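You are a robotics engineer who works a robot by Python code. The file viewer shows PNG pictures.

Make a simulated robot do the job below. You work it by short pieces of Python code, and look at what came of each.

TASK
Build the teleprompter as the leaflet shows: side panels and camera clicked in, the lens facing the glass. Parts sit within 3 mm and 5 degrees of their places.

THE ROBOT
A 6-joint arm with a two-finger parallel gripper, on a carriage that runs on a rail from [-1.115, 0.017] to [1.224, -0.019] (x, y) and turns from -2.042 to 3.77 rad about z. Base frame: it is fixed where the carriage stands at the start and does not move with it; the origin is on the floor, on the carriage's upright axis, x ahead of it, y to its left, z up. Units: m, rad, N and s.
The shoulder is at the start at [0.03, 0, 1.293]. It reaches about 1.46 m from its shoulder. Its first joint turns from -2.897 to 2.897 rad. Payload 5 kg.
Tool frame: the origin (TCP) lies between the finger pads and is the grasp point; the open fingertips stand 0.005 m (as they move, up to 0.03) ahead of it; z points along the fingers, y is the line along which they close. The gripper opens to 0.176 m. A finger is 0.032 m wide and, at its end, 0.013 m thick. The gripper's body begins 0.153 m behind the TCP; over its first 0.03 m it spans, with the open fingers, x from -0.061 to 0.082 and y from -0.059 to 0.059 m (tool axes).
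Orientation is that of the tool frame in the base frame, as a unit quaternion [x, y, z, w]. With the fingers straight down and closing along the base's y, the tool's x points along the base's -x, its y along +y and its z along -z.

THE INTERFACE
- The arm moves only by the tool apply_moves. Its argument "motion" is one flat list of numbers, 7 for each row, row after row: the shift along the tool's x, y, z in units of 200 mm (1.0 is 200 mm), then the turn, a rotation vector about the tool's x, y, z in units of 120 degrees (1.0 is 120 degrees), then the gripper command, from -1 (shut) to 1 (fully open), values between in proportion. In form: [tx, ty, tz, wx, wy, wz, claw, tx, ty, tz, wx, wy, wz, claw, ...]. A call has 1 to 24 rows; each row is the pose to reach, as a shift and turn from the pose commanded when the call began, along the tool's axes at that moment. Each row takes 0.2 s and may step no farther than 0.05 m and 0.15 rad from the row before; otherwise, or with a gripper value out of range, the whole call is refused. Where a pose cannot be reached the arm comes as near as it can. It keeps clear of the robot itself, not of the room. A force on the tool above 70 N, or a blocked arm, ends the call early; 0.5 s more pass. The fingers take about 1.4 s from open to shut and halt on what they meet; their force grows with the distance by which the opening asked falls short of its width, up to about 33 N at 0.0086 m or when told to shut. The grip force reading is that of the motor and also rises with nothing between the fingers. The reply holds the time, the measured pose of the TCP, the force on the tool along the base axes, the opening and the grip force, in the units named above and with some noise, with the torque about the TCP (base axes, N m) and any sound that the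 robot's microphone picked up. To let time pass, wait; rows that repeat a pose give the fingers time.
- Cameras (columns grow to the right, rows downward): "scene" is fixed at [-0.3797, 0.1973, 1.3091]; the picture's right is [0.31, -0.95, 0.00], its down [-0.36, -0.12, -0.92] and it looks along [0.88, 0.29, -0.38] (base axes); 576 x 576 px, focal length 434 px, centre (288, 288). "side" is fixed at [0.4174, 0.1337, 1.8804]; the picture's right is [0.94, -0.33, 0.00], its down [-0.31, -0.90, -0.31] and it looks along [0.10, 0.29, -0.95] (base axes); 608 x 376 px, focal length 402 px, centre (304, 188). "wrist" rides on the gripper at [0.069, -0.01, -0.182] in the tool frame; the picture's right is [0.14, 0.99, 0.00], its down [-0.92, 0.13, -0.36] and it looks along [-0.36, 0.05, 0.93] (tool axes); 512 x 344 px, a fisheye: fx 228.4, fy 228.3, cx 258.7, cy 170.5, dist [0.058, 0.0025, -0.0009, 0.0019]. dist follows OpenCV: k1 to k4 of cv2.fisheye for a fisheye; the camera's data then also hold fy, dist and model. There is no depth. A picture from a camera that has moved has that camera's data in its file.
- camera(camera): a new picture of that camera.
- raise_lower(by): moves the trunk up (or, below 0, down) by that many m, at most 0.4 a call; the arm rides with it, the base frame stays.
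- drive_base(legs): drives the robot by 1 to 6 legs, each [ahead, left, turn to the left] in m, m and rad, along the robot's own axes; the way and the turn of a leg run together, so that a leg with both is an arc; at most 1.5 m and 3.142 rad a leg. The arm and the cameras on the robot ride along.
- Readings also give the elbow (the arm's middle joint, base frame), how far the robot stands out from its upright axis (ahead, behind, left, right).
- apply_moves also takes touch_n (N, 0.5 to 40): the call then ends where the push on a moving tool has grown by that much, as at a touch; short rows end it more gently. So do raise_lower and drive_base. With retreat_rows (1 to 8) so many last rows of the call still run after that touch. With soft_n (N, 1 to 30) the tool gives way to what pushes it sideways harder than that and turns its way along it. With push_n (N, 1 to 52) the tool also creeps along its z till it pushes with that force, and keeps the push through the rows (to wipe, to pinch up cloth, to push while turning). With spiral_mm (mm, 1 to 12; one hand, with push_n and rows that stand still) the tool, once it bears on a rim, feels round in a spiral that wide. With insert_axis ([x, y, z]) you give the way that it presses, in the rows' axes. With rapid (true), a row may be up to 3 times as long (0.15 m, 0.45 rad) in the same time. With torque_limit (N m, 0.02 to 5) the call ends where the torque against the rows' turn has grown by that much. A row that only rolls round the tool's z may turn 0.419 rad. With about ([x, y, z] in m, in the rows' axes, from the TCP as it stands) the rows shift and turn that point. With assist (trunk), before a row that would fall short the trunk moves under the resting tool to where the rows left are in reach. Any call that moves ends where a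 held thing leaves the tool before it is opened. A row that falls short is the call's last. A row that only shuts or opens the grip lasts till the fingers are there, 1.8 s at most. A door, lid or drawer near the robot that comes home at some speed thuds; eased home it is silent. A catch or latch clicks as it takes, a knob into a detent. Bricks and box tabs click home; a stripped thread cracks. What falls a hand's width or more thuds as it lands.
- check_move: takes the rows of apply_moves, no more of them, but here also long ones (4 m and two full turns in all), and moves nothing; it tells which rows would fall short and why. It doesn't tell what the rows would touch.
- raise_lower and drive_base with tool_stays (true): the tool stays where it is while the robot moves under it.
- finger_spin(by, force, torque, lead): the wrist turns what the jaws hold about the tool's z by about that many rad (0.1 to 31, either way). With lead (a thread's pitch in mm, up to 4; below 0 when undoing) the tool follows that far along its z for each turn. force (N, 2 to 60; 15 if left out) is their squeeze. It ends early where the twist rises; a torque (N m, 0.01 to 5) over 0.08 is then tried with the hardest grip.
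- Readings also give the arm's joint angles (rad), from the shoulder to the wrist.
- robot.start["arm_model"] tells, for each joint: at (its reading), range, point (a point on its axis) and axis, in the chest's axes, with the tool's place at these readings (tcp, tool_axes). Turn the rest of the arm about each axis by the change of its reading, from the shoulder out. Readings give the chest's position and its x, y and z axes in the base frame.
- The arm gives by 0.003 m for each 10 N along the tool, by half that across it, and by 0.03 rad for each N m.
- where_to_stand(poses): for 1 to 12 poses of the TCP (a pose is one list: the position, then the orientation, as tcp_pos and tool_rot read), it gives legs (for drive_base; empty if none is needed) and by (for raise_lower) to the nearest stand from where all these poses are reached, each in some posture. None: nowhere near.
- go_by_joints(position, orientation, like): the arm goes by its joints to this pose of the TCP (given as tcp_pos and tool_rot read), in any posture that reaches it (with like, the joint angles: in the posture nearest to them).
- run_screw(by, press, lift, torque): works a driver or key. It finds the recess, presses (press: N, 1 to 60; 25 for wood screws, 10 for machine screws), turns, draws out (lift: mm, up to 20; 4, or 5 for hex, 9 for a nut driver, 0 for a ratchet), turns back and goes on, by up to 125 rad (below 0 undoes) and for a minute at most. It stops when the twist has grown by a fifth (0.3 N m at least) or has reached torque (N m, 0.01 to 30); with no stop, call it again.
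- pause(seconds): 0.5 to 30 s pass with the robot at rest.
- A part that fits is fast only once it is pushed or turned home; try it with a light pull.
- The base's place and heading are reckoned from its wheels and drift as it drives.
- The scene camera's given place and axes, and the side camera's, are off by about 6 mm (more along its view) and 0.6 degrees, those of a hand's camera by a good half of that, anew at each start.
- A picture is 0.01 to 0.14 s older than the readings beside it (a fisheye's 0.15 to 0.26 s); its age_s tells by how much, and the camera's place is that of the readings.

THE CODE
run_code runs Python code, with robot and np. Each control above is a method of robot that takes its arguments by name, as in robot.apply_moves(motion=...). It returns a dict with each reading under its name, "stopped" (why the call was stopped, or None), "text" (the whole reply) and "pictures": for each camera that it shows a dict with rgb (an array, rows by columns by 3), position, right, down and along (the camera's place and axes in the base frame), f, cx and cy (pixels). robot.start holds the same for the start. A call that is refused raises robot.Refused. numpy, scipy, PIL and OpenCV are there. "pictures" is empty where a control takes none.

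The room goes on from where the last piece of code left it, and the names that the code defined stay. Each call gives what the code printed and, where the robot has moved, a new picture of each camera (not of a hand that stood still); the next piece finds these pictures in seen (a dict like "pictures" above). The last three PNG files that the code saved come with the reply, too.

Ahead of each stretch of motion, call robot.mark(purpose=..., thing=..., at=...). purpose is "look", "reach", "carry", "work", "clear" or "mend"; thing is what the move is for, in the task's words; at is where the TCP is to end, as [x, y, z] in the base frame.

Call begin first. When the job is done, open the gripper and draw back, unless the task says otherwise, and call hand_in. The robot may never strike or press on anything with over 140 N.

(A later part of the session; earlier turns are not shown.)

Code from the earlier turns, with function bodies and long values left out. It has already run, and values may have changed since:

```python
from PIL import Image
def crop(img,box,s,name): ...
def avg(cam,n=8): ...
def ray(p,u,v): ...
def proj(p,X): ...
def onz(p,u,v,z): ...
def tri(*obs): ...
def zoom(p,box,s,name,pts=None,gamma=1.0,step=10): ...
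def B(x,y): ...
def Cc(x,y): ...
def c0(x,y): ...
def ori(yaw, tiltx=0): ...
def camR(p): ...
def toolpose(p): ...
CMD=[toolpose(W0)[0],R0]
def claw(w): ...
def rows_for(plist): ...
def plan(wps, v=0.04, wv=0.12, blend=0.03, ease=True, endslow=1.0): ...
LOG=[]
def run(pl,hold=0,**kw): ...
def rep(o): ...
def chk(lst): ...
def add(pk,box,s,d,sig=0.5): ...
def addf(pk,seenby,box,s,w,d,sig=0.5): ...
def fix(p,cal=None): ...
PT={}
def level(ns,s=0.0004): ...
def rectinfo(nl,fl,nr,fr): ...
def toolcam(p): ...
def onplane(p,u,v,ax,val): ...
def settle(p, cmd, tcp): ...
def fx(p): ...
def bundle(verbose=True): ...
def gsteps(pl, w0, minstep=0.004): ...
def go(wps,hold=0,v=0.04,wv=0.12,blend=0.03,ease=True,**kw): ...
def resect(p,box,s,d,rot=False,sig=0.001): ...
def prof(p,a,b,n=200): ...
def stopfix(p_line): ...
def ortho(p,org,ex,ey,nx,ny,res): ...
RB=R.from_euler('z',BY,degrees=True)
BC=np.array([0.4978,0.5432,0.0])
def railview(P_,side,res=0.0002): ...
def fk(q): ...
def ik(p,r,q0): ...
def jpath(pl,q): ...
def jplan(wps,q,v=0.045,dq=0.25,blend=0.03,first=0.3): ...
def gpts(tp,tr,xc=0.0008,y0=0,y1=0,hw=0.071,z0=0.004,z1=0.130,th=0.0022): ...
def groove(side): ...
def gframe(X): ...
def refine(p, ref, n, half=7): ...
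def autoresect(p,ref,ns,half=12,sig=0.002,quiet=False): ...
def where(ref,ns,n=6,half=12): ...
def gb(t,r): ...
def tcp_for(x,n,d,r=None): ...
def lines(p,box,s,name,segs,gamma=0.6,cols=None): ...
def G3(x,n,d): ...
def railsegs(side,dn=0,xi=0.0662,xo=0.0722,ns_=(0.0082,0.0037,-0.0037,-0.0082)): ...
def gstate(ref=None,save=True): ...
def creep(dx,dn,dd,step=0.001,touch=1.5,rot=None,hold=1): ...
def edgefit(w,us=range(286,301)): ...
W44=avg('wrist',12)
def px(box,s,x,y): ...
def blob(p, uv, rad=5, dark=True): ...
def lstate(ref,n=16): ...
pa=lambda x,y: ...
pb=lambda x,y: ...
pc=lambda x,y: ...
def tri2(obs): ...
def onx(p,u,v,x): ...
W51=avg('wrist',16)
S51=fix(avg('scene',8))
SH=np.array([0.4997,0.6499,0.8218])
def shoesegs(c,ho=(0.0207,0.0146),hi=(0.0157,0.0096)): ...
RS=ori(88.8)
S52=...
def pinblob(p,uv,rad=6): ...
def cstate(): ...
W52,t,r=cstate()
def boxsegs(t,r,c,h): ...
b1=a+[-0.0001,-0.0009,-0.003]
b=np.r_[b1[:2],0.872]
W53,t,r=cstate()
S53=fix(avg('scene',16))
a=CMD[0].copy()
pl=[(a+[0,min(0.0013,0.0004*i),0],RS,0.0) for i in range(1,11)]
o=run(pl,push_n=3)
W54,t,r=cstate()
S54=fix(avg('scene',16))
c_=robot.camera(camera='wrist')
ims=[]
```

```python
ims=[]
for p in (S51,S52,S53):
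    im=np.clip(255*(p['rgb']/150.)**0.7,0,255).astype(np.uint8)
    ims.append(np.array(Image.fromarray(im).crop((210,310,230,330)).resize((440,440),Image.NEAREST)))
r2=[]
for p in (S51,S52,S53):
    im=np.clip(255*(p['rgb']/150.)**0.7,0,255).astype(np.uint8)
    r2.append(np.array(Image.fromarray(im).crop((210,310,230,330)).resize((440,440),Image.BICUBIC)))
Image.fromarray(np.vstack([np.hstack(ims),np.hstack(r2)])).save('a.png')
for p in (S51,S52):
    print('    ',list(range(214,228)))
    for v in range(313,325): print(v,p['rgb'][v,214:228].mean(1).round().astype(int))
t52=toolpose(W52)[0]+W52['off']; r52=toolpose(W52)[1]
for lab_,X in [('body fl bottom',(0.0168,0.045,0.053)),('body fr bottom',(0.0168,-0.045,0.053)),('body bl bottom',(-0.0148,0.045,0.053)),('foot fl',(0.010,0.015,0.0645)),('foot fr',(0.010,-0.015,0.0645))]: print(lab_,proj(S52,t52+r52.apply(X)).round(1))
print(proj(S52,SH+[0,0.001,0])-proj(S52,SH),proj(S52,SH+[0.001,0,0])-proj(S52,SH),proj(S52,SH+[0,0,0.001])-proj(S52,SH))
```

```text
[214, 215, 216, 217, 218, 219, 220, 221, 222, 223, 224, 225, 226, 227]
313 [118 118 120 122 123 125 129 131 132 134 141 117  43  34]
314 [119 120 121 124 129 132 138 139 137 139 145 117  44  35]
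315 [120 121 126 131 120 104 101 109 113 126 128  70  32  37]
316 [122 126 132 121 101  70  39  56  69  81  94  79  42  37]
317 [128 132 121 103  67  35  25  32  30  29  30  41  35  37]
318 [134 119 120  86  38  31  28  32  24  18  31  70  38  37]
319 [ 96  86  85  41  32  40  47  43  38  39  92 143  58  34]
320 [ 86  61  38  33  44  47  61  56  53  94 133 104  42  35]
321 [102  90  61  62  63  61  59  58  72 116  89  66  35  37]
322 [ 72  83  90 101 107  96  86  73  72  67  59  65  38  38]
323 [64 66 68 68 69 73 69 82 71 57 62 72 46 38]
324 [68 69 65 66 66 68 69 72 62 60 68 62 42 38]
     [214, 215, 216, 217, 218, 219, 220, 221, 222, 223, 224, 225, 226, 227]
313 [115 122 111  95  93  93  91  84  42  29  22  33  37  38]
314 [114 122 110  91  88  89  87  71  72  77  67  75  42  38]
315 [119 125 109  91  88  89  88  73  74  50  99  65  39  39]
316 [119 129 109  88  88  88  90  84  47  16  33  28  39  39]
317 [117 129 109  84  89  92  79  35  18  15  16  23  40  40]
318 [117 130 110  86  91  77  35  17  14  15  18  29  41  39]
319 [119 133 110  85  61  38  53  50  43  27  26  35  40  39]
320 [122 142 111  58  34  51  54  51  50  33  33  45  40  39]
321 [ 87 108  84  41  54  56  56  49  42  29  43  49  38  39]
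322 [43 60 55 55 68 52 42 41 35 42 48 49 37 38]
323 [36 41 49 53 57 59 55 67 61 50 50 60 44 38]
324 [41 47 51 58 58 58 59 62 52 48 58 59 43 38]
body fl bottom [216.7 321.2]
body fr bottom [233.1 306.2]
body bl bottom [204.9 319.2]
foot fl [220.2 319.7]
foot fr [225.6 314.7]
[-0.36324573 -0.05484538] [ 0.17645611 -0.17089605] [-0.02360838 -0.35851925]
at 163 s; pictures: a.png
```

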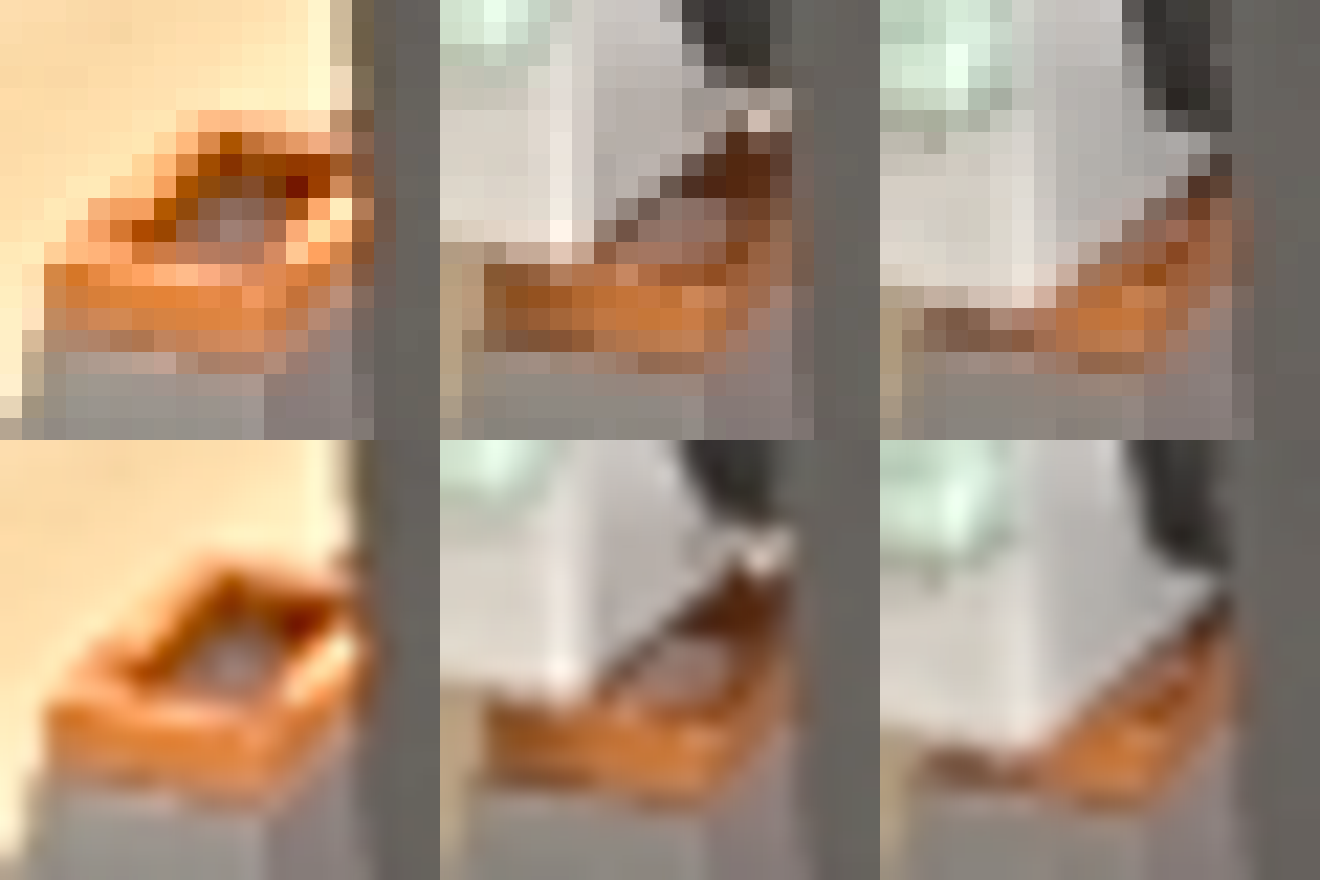

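```python
import cv2
bl,br,tl=PT['leaf bl'],PT['leaf br'],PT['leaf tl']
ex=(br-bl)/np.linalg.norm(br-bl); ey=tl-bl; ey-=ex*(ey@ex); ey/=np.linalg.norm(ey)
def leafview(p,x0,x1,y0,y1,res=0.00012):
    xs=np.arange(x0,x1,res); ys=np.arange(y1,y0,-res); X,Y=np.meshgrid(xs,ys)
    uv=proj(p,bl+X[...,None]*ex+Y[...,None]*ey)-0.5
    return cv2.remap(p['rgb'],uv[...,0].astype(np.float32),uv[...,1].astype(np.float32),cv2.INTER_CUBIC)
print(np.linalg.norm(br-bl))
im=leafview(fix(W44),0.31,0.42,0.005,0.125); im=(255*(im/255.)**0.7).astype(np.uint8); Image.fromarray(im).save('a.png')
im=leafview(fix(W54),0.31,0.42,0.005,0.125); im=(255*(im/255.)**0.7).astype(np.uint8); Image.fromarray(im).save('b.png')
for n in ['base near-left','base near-right','base far-left','base far-right']: print(n,RB.inv().apply(PT[n]-BC).round(4))
print(RB.inv().apply(SH-BC))
```

```text
0.4187856152419082
base near-left [-0.0912 -0.0592  0.7862]
base near-right [ 0.0914 -0.0588  0.7864]
base far-left [-0.0916  0.1401  0.7863]
base far-right [0.0914 0.1398 0.7866]
[3.16922620e-04 1.06716445e-01 8.21800000e-01]
at 163 s; pictures: a.png, b.png
```

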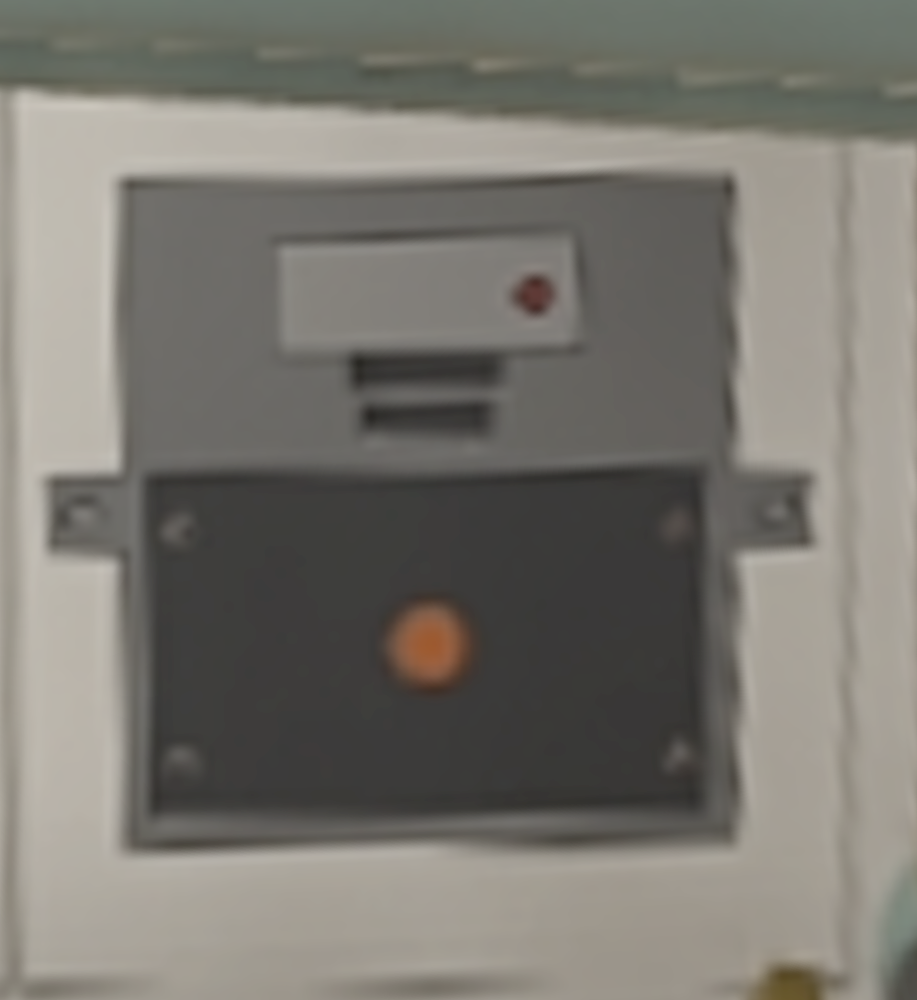

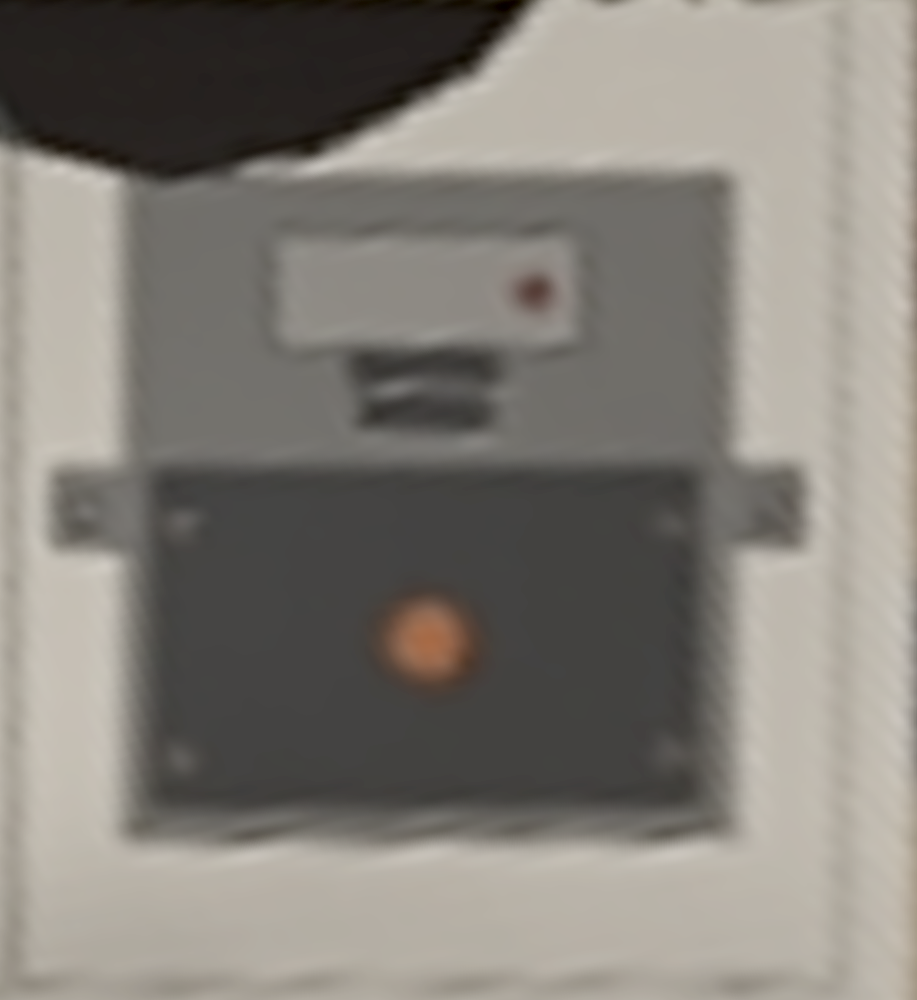

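```python
a=CMD[0].copy(); print(a)
tgt=np.array([0.4996,0.6492,a[2]])
pl=[(a+(tgt-a)*min(1,i/4),RS,0.0) for i in range(1,13)]
o=run(pl,push_n=4)
print(o['text'])
W55,t,r=cstate()
S55=fix(avg('scene',16)); zoom(S55,(195,285,250,340),18,'b.png',gamma=0.7,step=5)
```

```text
[0.4998209  0.65129559 0.88763791]
t: 165.5
tcp_pos: [0.5003, 0.6495, 0.8862]
tool_rot: [-0.7, 0.714, 0.002, -0.002]
force: [-0.1, -2.1, 1.9]
mean force: [-0.13, -1.55, 1.21]
torque: [-0.08, 0.04, 0.0]
grip_width: 0.0915
gripper_force: 32.5
joint angles: [-0.942, 0.967, 0.0, 1.733, 0.01, 0.445, -0.618]
elbow: [0.3601, 0.4532, 1.6237]
joints allow a turn about the tool's z of: [3.491, -2.269]
trunk travel left (down, up): [-0.26, 0.09]
robot x, y, heading: [0.002, -0.0037, -0.004]
stands out: [1.456, 1.347, 0.72, 0.247]
chest position: [-0.0004, 0.0006, 1.2931]
chest axes: [[1.0, 0.0, 0.0], [0.0, 1.0, 0.0001], [0.0, -0.0001, 1.0]]
off [ 2.   0.9 -0.6] res px [ 0.4 -0.3 -0.7  0.8  0.3 -0.9 -0.4  0.9]
['PR pin far', 'PL pin far', 'PL pin near', 'rack screwL'] tcp [0.5    0.6491 0.8861] foot-shoe [-0.0003 -0.0016 -0.0002] rot err [0.17 0.34 0.17]
at 166 s; pictures: scene, wrist, side, b.png
```

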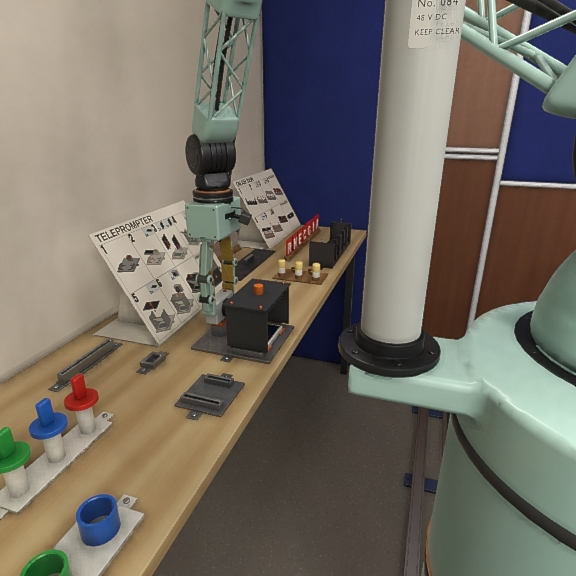

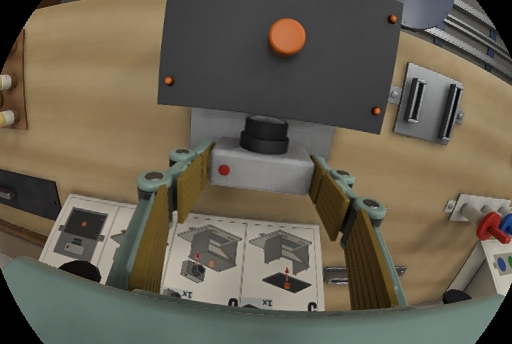

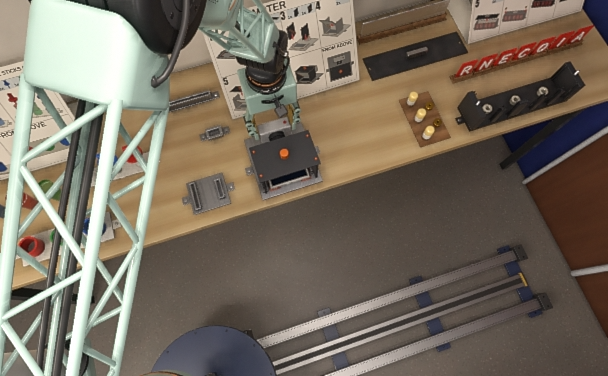

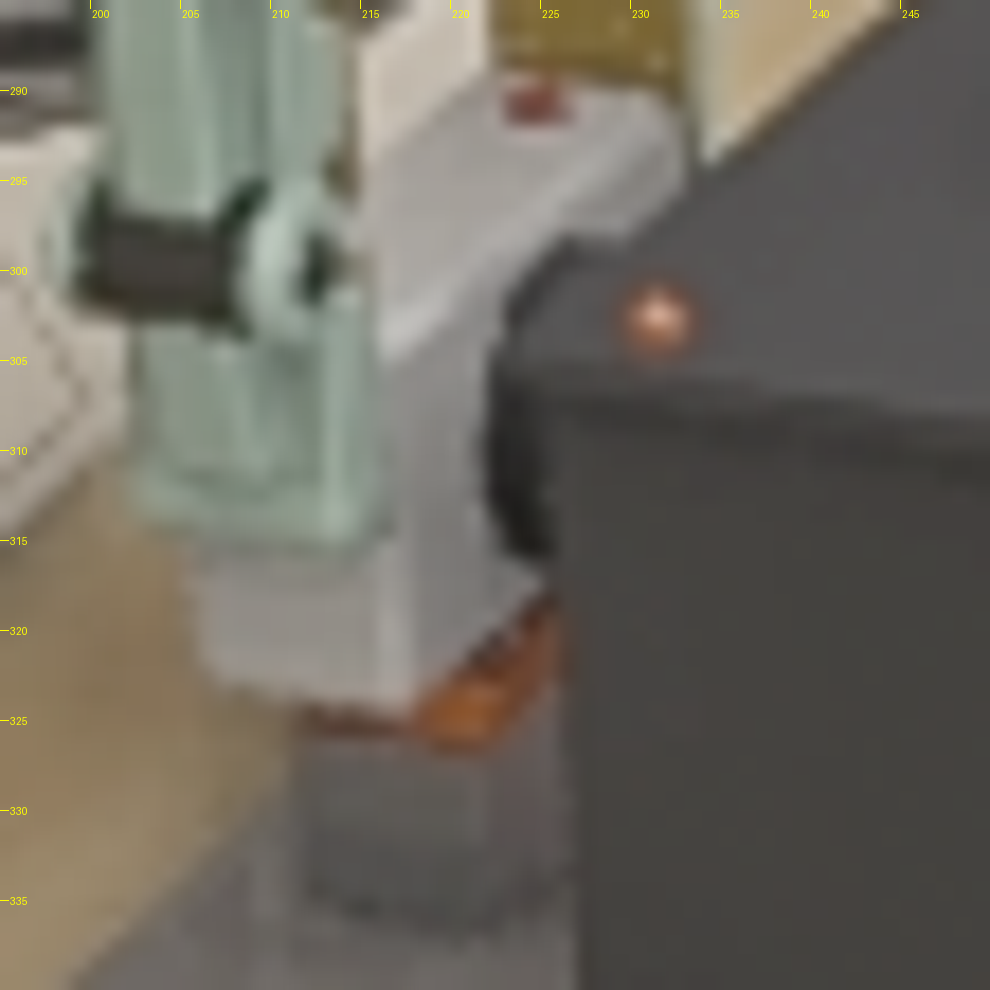

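```python
a=CMD[0].copy()
tgt=a+[-0.0001,-0.0011,0]
pl=[(a+(tgt-a)*min(1,i/3),RS,0.0) for i in range(1,11)]
o=run(pl,push_n=7)
print(o['text'])
W56,t,r=cstate()
S56=fix(avg('scene',16)); zoom(S56,(195,285,250,340),18,'b.png',gamma=0.7,step=5)
```

```text
t: 167.7
tcp_pos: [0.4991, 0.6473, 0.8797]
tool_rot: [-0.7, 0.714, 0.003, 0.0]
force: [-1.7, -1.9, 4.3]
mean force: [-0.55, -1.38, 3.04]
torque: [0.01, 0.04, 0.08]
grip_width: 0.0915
gripper_force: 32.3
joint angles: [-0.941, 0.974, 0.0, 1.737, 0.012, 0.433, -0.62]
elbow: [0.3602, 0.4522, 1.6214]
joints allow a turn about the tool's z of: [3.491, -2.269]
trunk travel left (down, up): [-0.26, 0.09]
robot x, y, heading: [0.002, -0.0037, -0.004]
stands out: [1.456, 1.347, 0.718, 0.247]
chest position: [-0.0006, 0.0005, 1.2931]
chest axes: [[1.0, 0.0, 0.0001], [0.0, 1.0, 0.0002], [-0.0001, -0.0002, 1.0]]
heard: snap
off [ 0.9 -0.2 -0.5] res px [ 0.4 -0.5 -0.5  0.7  0.2 -0.9 -0.3  1.2]
['PR pin far', 'PL pin far', 'PL pin near', 'rack screwL'] tcp [0.4999 0.6484 0.8795] foot-shoe [-0.0002 -0.0025 -0.0068] rot err [0.03 0.22 0.13]
at 168 s; pictures: scene, wrist, side, b.png
```

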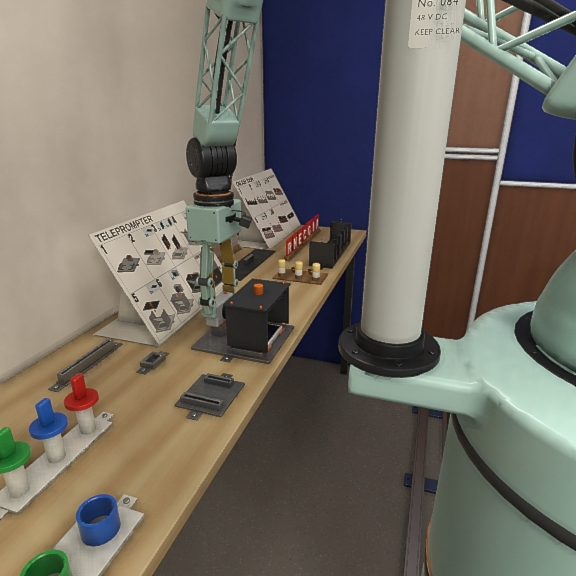

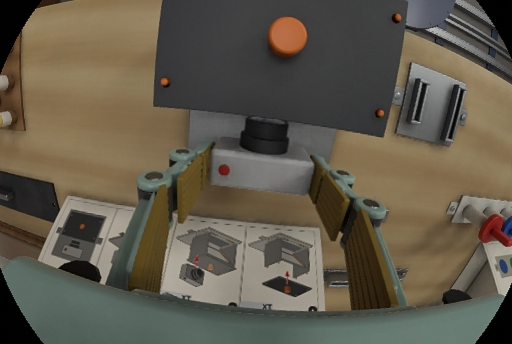

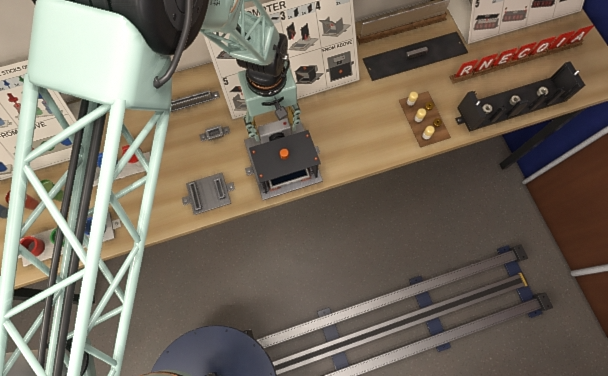

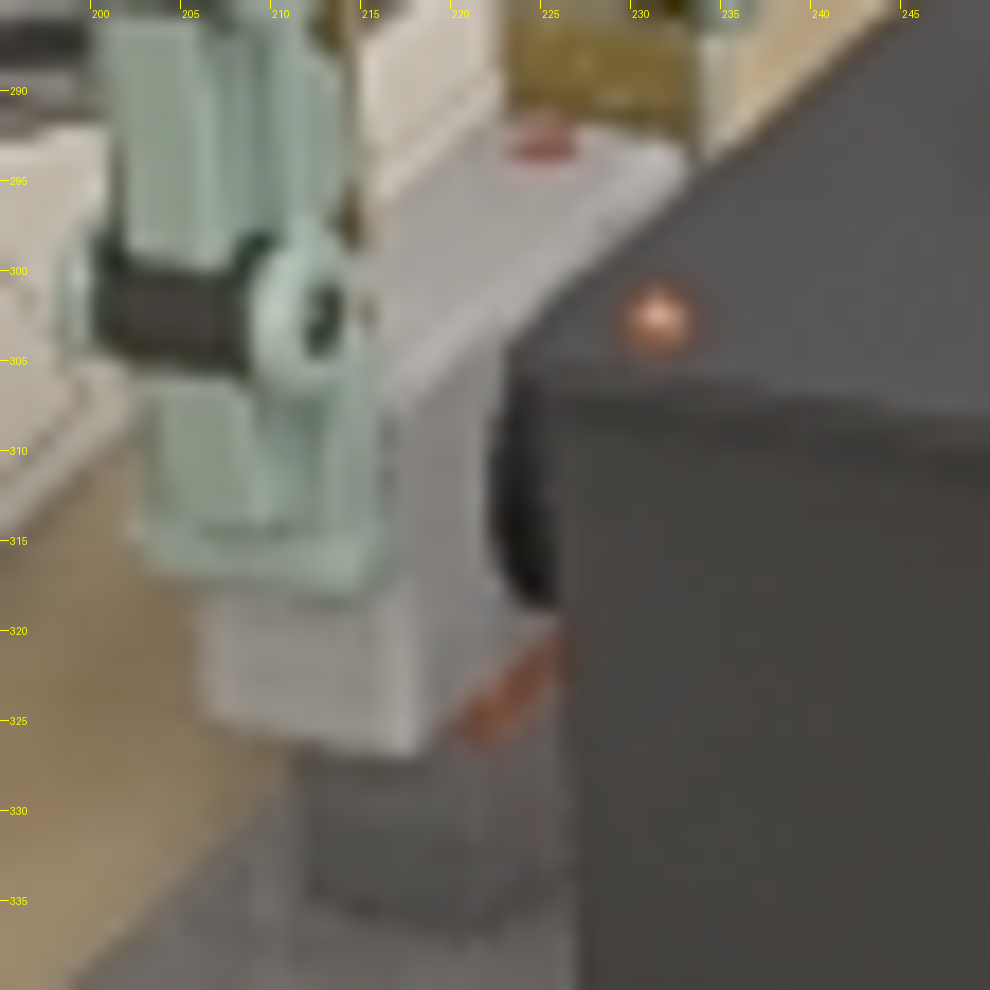

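```python
robot.mark(purpose='work',thing='camera (light pull check)',at=[0.4995,0.648,0.880])
CMD[0]=np.r_[CMD[0][:2],0.8782]; a=CMD[0].copy()
pl=[(a+[0,-0.0002,z],RS,0.0) for z in (0.0015,0.003,0.004,0.0046)]
o=run(pl,hold=2)
print(o['text'])
W57,t,r=cstate()
```

```text
t: 169.0
tcp_pos: [0.4991, 0.6473, 0.8797]
tool_rot: [-0.7, 0.714, 0.003, 0.0]
force: [0.1, 0.2, -9.8]
mean force: [-0.74, 0.07, -8.26]
torque: [0.04, -0.02, 0.0]
grip_width: 0.0915
gripper_force: 32.0
joint angles: [-0.941, 0.972, 0.0, 1.738, 0.012, 0.431, -0.62]
elbow: [0.3609, 0.4564, 1.621]
joints allow a turn about the tool's z of: [3.491, -2.269]
trunk travel left (down, up): [-0.26, 0.09]
robot x, y, heading: [0.002, -0.0037, -0.004]
stands out: [1.456, 1.347, 0.718, 0.247]
chest position: [-0.0002, 0.001, 1.2931]
chest axes: [[1.0, 0.0, -0.0002], [0.0, 1.0, -0.0002], [0.0002, 0.0002, 1.0]]
off [ 0.9 -0.2 -0.6] res px [ 0.4 -0.4 -0.5  0.7  0.1 -0.9 -0.3  1.3]
['PR pin far', 'PL pin far', 'PL pin near', 'rack screwL'] tcp [0.4999 0.6484 0.8795] foot-shoe [-0.0003 -0.0025 -0.0068] rot err [0.03 0.22 0.13]
at 169 s; pictures: scene, wrist, side
```

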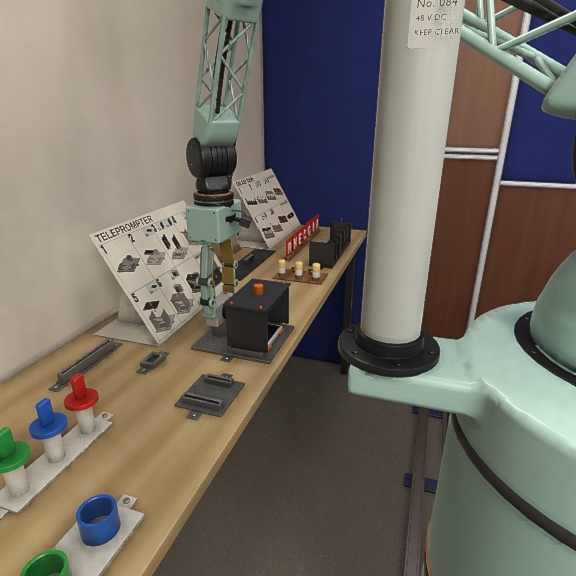

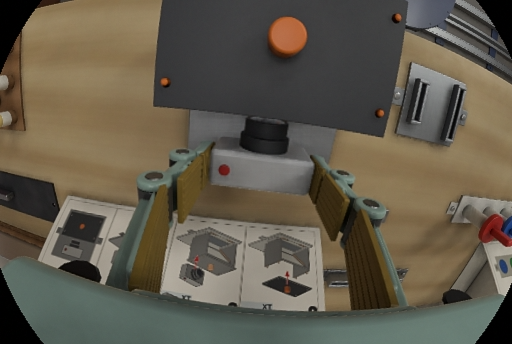

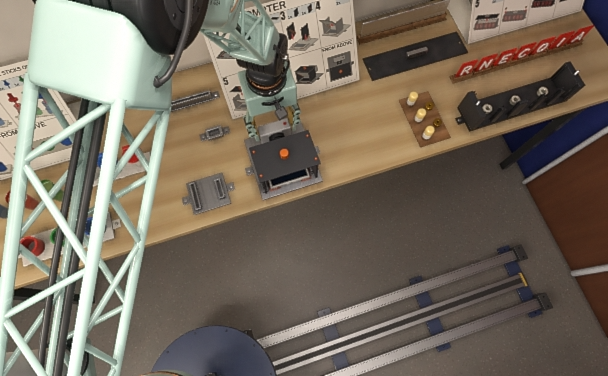

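```python
robot.mark(purpose='clear',thing='camera',at=[0.4995,0.635,1.05])
a=CMD[0]-[0,0,0.0024]
o=run([(a,RS,0.0),(a,RS,0.115)]); print(o['grip_width'],o['force'],'heard' in o['text'])
o=go([((a[0],a[1],0.95),RS,0.115),((a[0],0.635,1.05),RS,0.176)],v=0.035); rep(o)
WF=avg('wrist',12); SF=fix(avg('scene',16)); DF=fix(avg('side',16))
zoom(WF,(170,40,370,200),5,'w.png',gamma=0.75,step=20)
zoom(SF,(185,262,305,372),8,'sc.png',gamma=0.65,pts=proj(SF,[PT[n] for n in ['PR pin far','PR pin near','PL pin far','PL pin near']]))
zoom(DF,(230,105,340,210),8,'sd.png',gamma=0.75,pts=proj(DF,[PT[n] for n in ['PR pin far','PR pin near','PL pin far','PL pin near']]))
```

```text
0.1153 [-0.5, 0.5, -0.3] False
t: 171.8
tcp_pos: [0.498, 0.6349, 1.0516]
tool_rot: [-0.7, 0.714, 0.002, 0.001]
force: [1.0, -0.1, 1.3]
torque: [0.06, 0.01, -0.02]
grip_width: 0.176
gripper_force: 0.2
joint angles: [-0.934, 0.749, 0.0, 1.763, 0.005, 0.63, -0.62]
elbow: [0.3116, 0.3809, 1.7378]
joints allow a turn about the tool's z of: [3.491, -2.269]
trunk travel left (down, up): [-0.26, 0.09]
robot x, y, heading: [0.002, -0.0037, -0.004]
stands out: [1.456, 1.347, 0.707, 0.247]
chest position: [-0.0005, 0.0005, 1.2931]
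chest axes: [[1.0, 0.0, 0.0001], [0.0, 1.0, 0.0001], [-0.0001, -0.0001, 1.0]]
camTCP [0.4983 0.635  1.0523] cmd [0.4995 0.635  1.05  ] rot err deg [0.27 0.15 0.03]
at 172 s; pictures: scene, wrist, side, w.png, sc.png, sd.png
```

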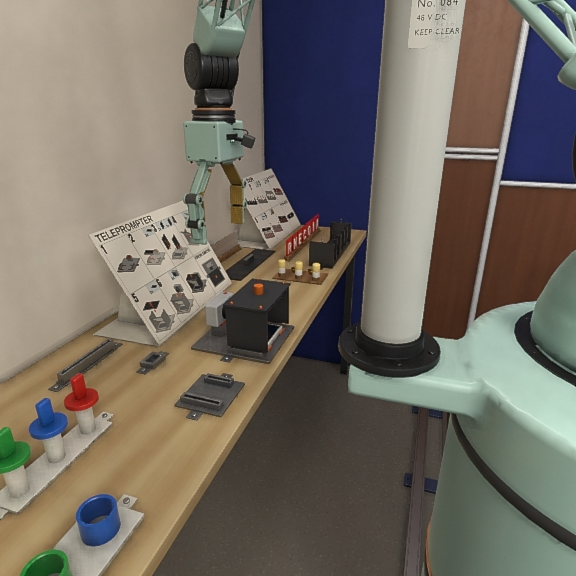

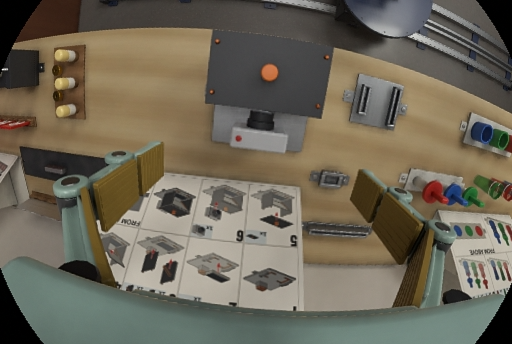

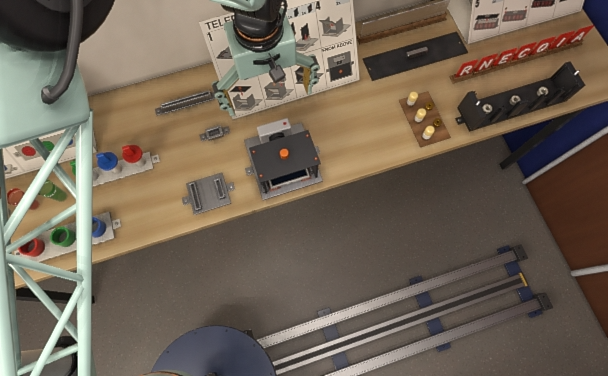

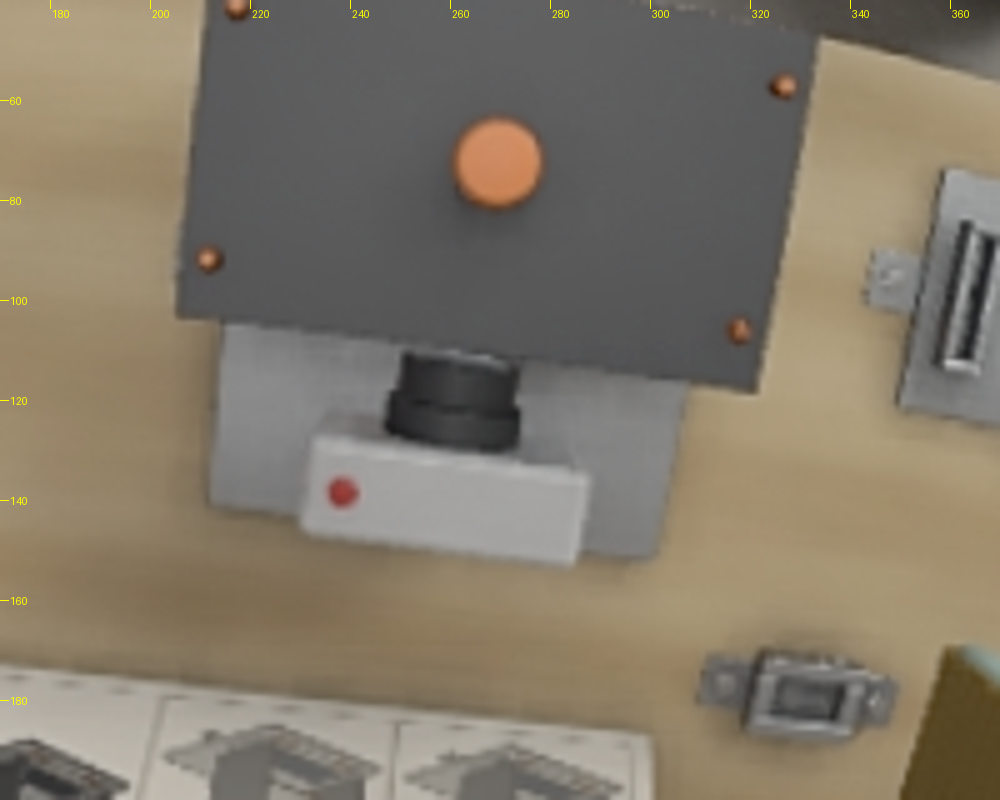

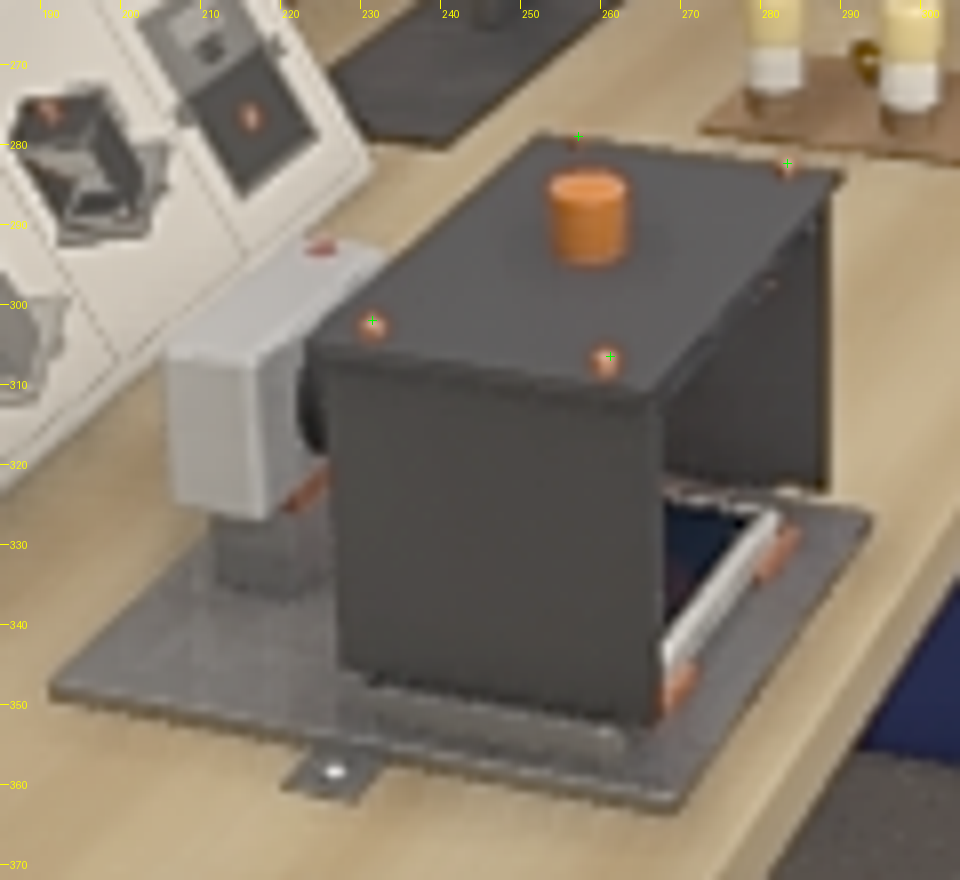

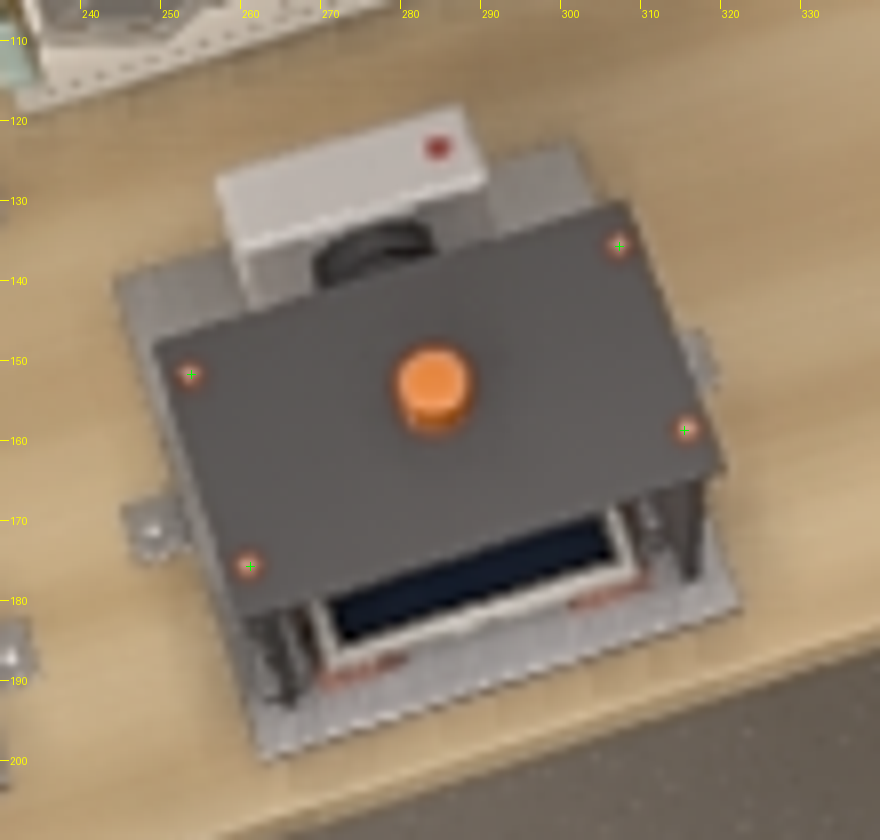

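```python
for i,o_ in enumerate(LOG):
    h=[l for l in o_['text'].split('\n') if 'heard' in l]
    if h: print(i,o_['t'],h)
sd=lambda x,y:px((230,105),8,x,y); sn=lambda x,y:px((185,262),8,x,y); wr=lambda x,y:px((170,40),5,x,y)
WFq=fix(WF)
L=lambda X: (RB.inv().apply(X-BC)).round(4)
for n,obs in {'lid fl':[(DF,sd(152,342)),(SF,sn(302,335)),(WFq,wr(759,394))],'lid fr':[(DF,sd(628,198)),(SF,sn(534,133)),(WFq,wr(175,317))],'lid nr':[(DF,sd(727,468)),(SF,sn(846,173))],
              'cam bl':[(DF,sd(214,177)),(SF,sn(164,350)),(WFq,wr(577,567))],'cam br':[(DF,sd(463,102)),(WFq,wr(299,533))],'cam fl':[(DF,sd(240,250)),(SF,sn(259,362)),(WFq,wr(591,474))],'cam fr':[(DF,sd(489,182)),(WFq,wr(312,436))]}.items():
    X,e=tri2(obs); print(n,L(X))
ims=[]
for cam,cur in (('scene',SF),('side',DF)):
    a=robot.start['pictures'][cam]['rgb']; b=cur['rgb']
    d=np.abs(a.astype(float)-b.astype(float)).max(2); d=np.clip(d*3,0,255).astype(np.uint8)
    Image.fromarray(np.hstack([a,b,np.dstack([d]*3)])).save(cam+'_cmp.png')
```

```text
17 34.3 ['heard: snap']
25 48.3 ['heard: snap']
33 63.7 ['heard: pop']
47 90.3 ['heard: snap']
81 167.7 ['heard: snap']
lid fl [-0.0843  0.0519  0.9097]
lid fr [0.084  0.0534 0.9073]
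lid nr [ 0.0839 -0.0506  0.9071]
cam bl [-0.0458  0.1197  0.8785]
cam br [0.0452 0.1208 0.8787]
cam fl [-0.045   0.0889  0.879 ]
cam fr [0.0445 0.089  0.877 ]
at 172 s; pictures: scene_cmp.png, side_cmp.png
```

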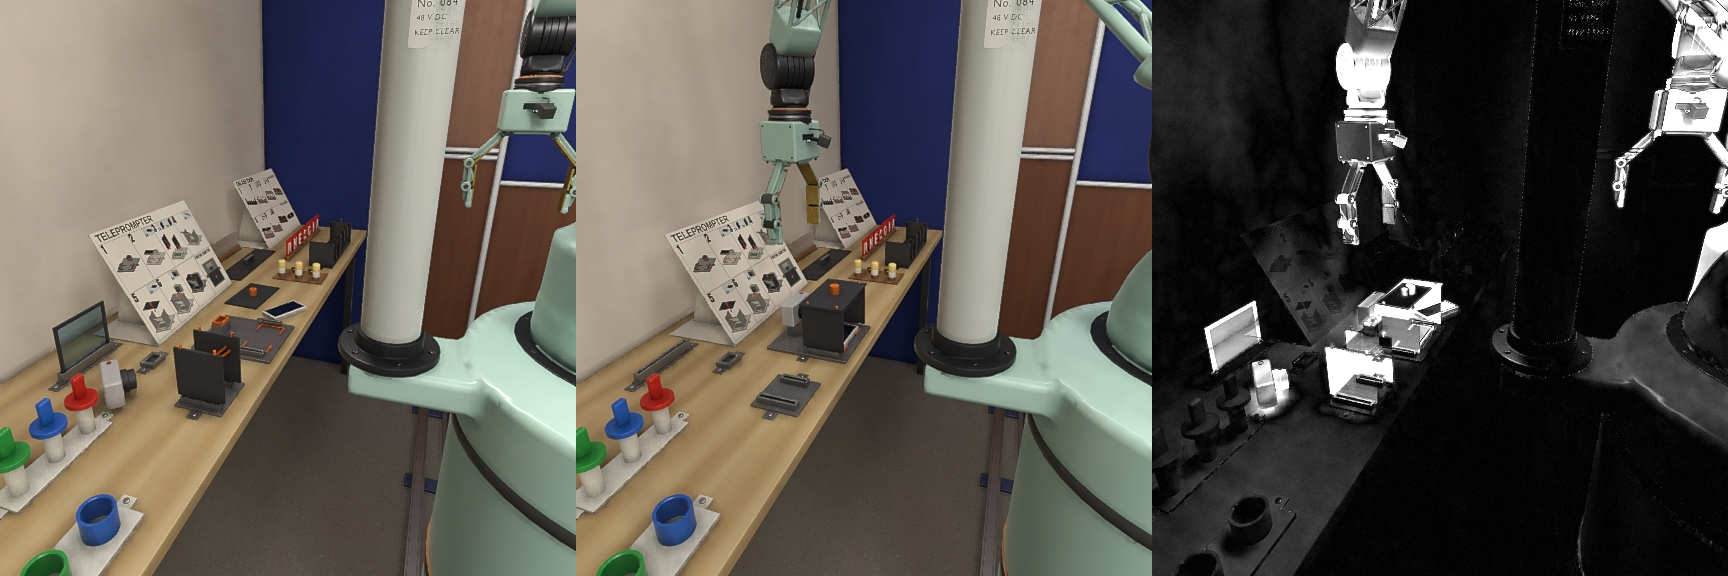

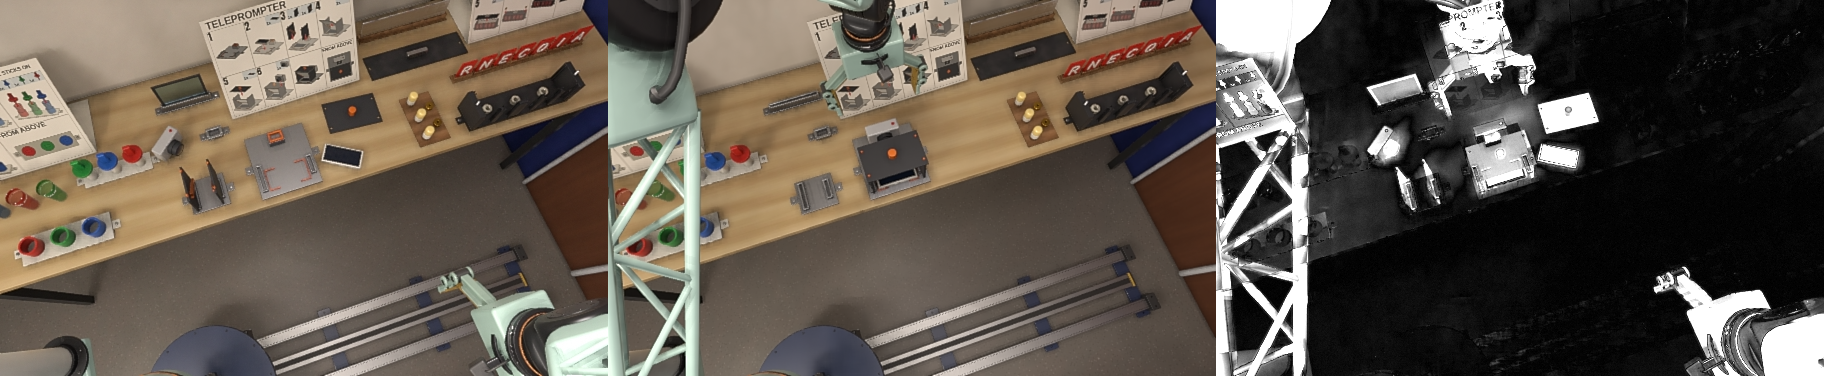

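Request:
hand_in()

```text
Handed in.
```

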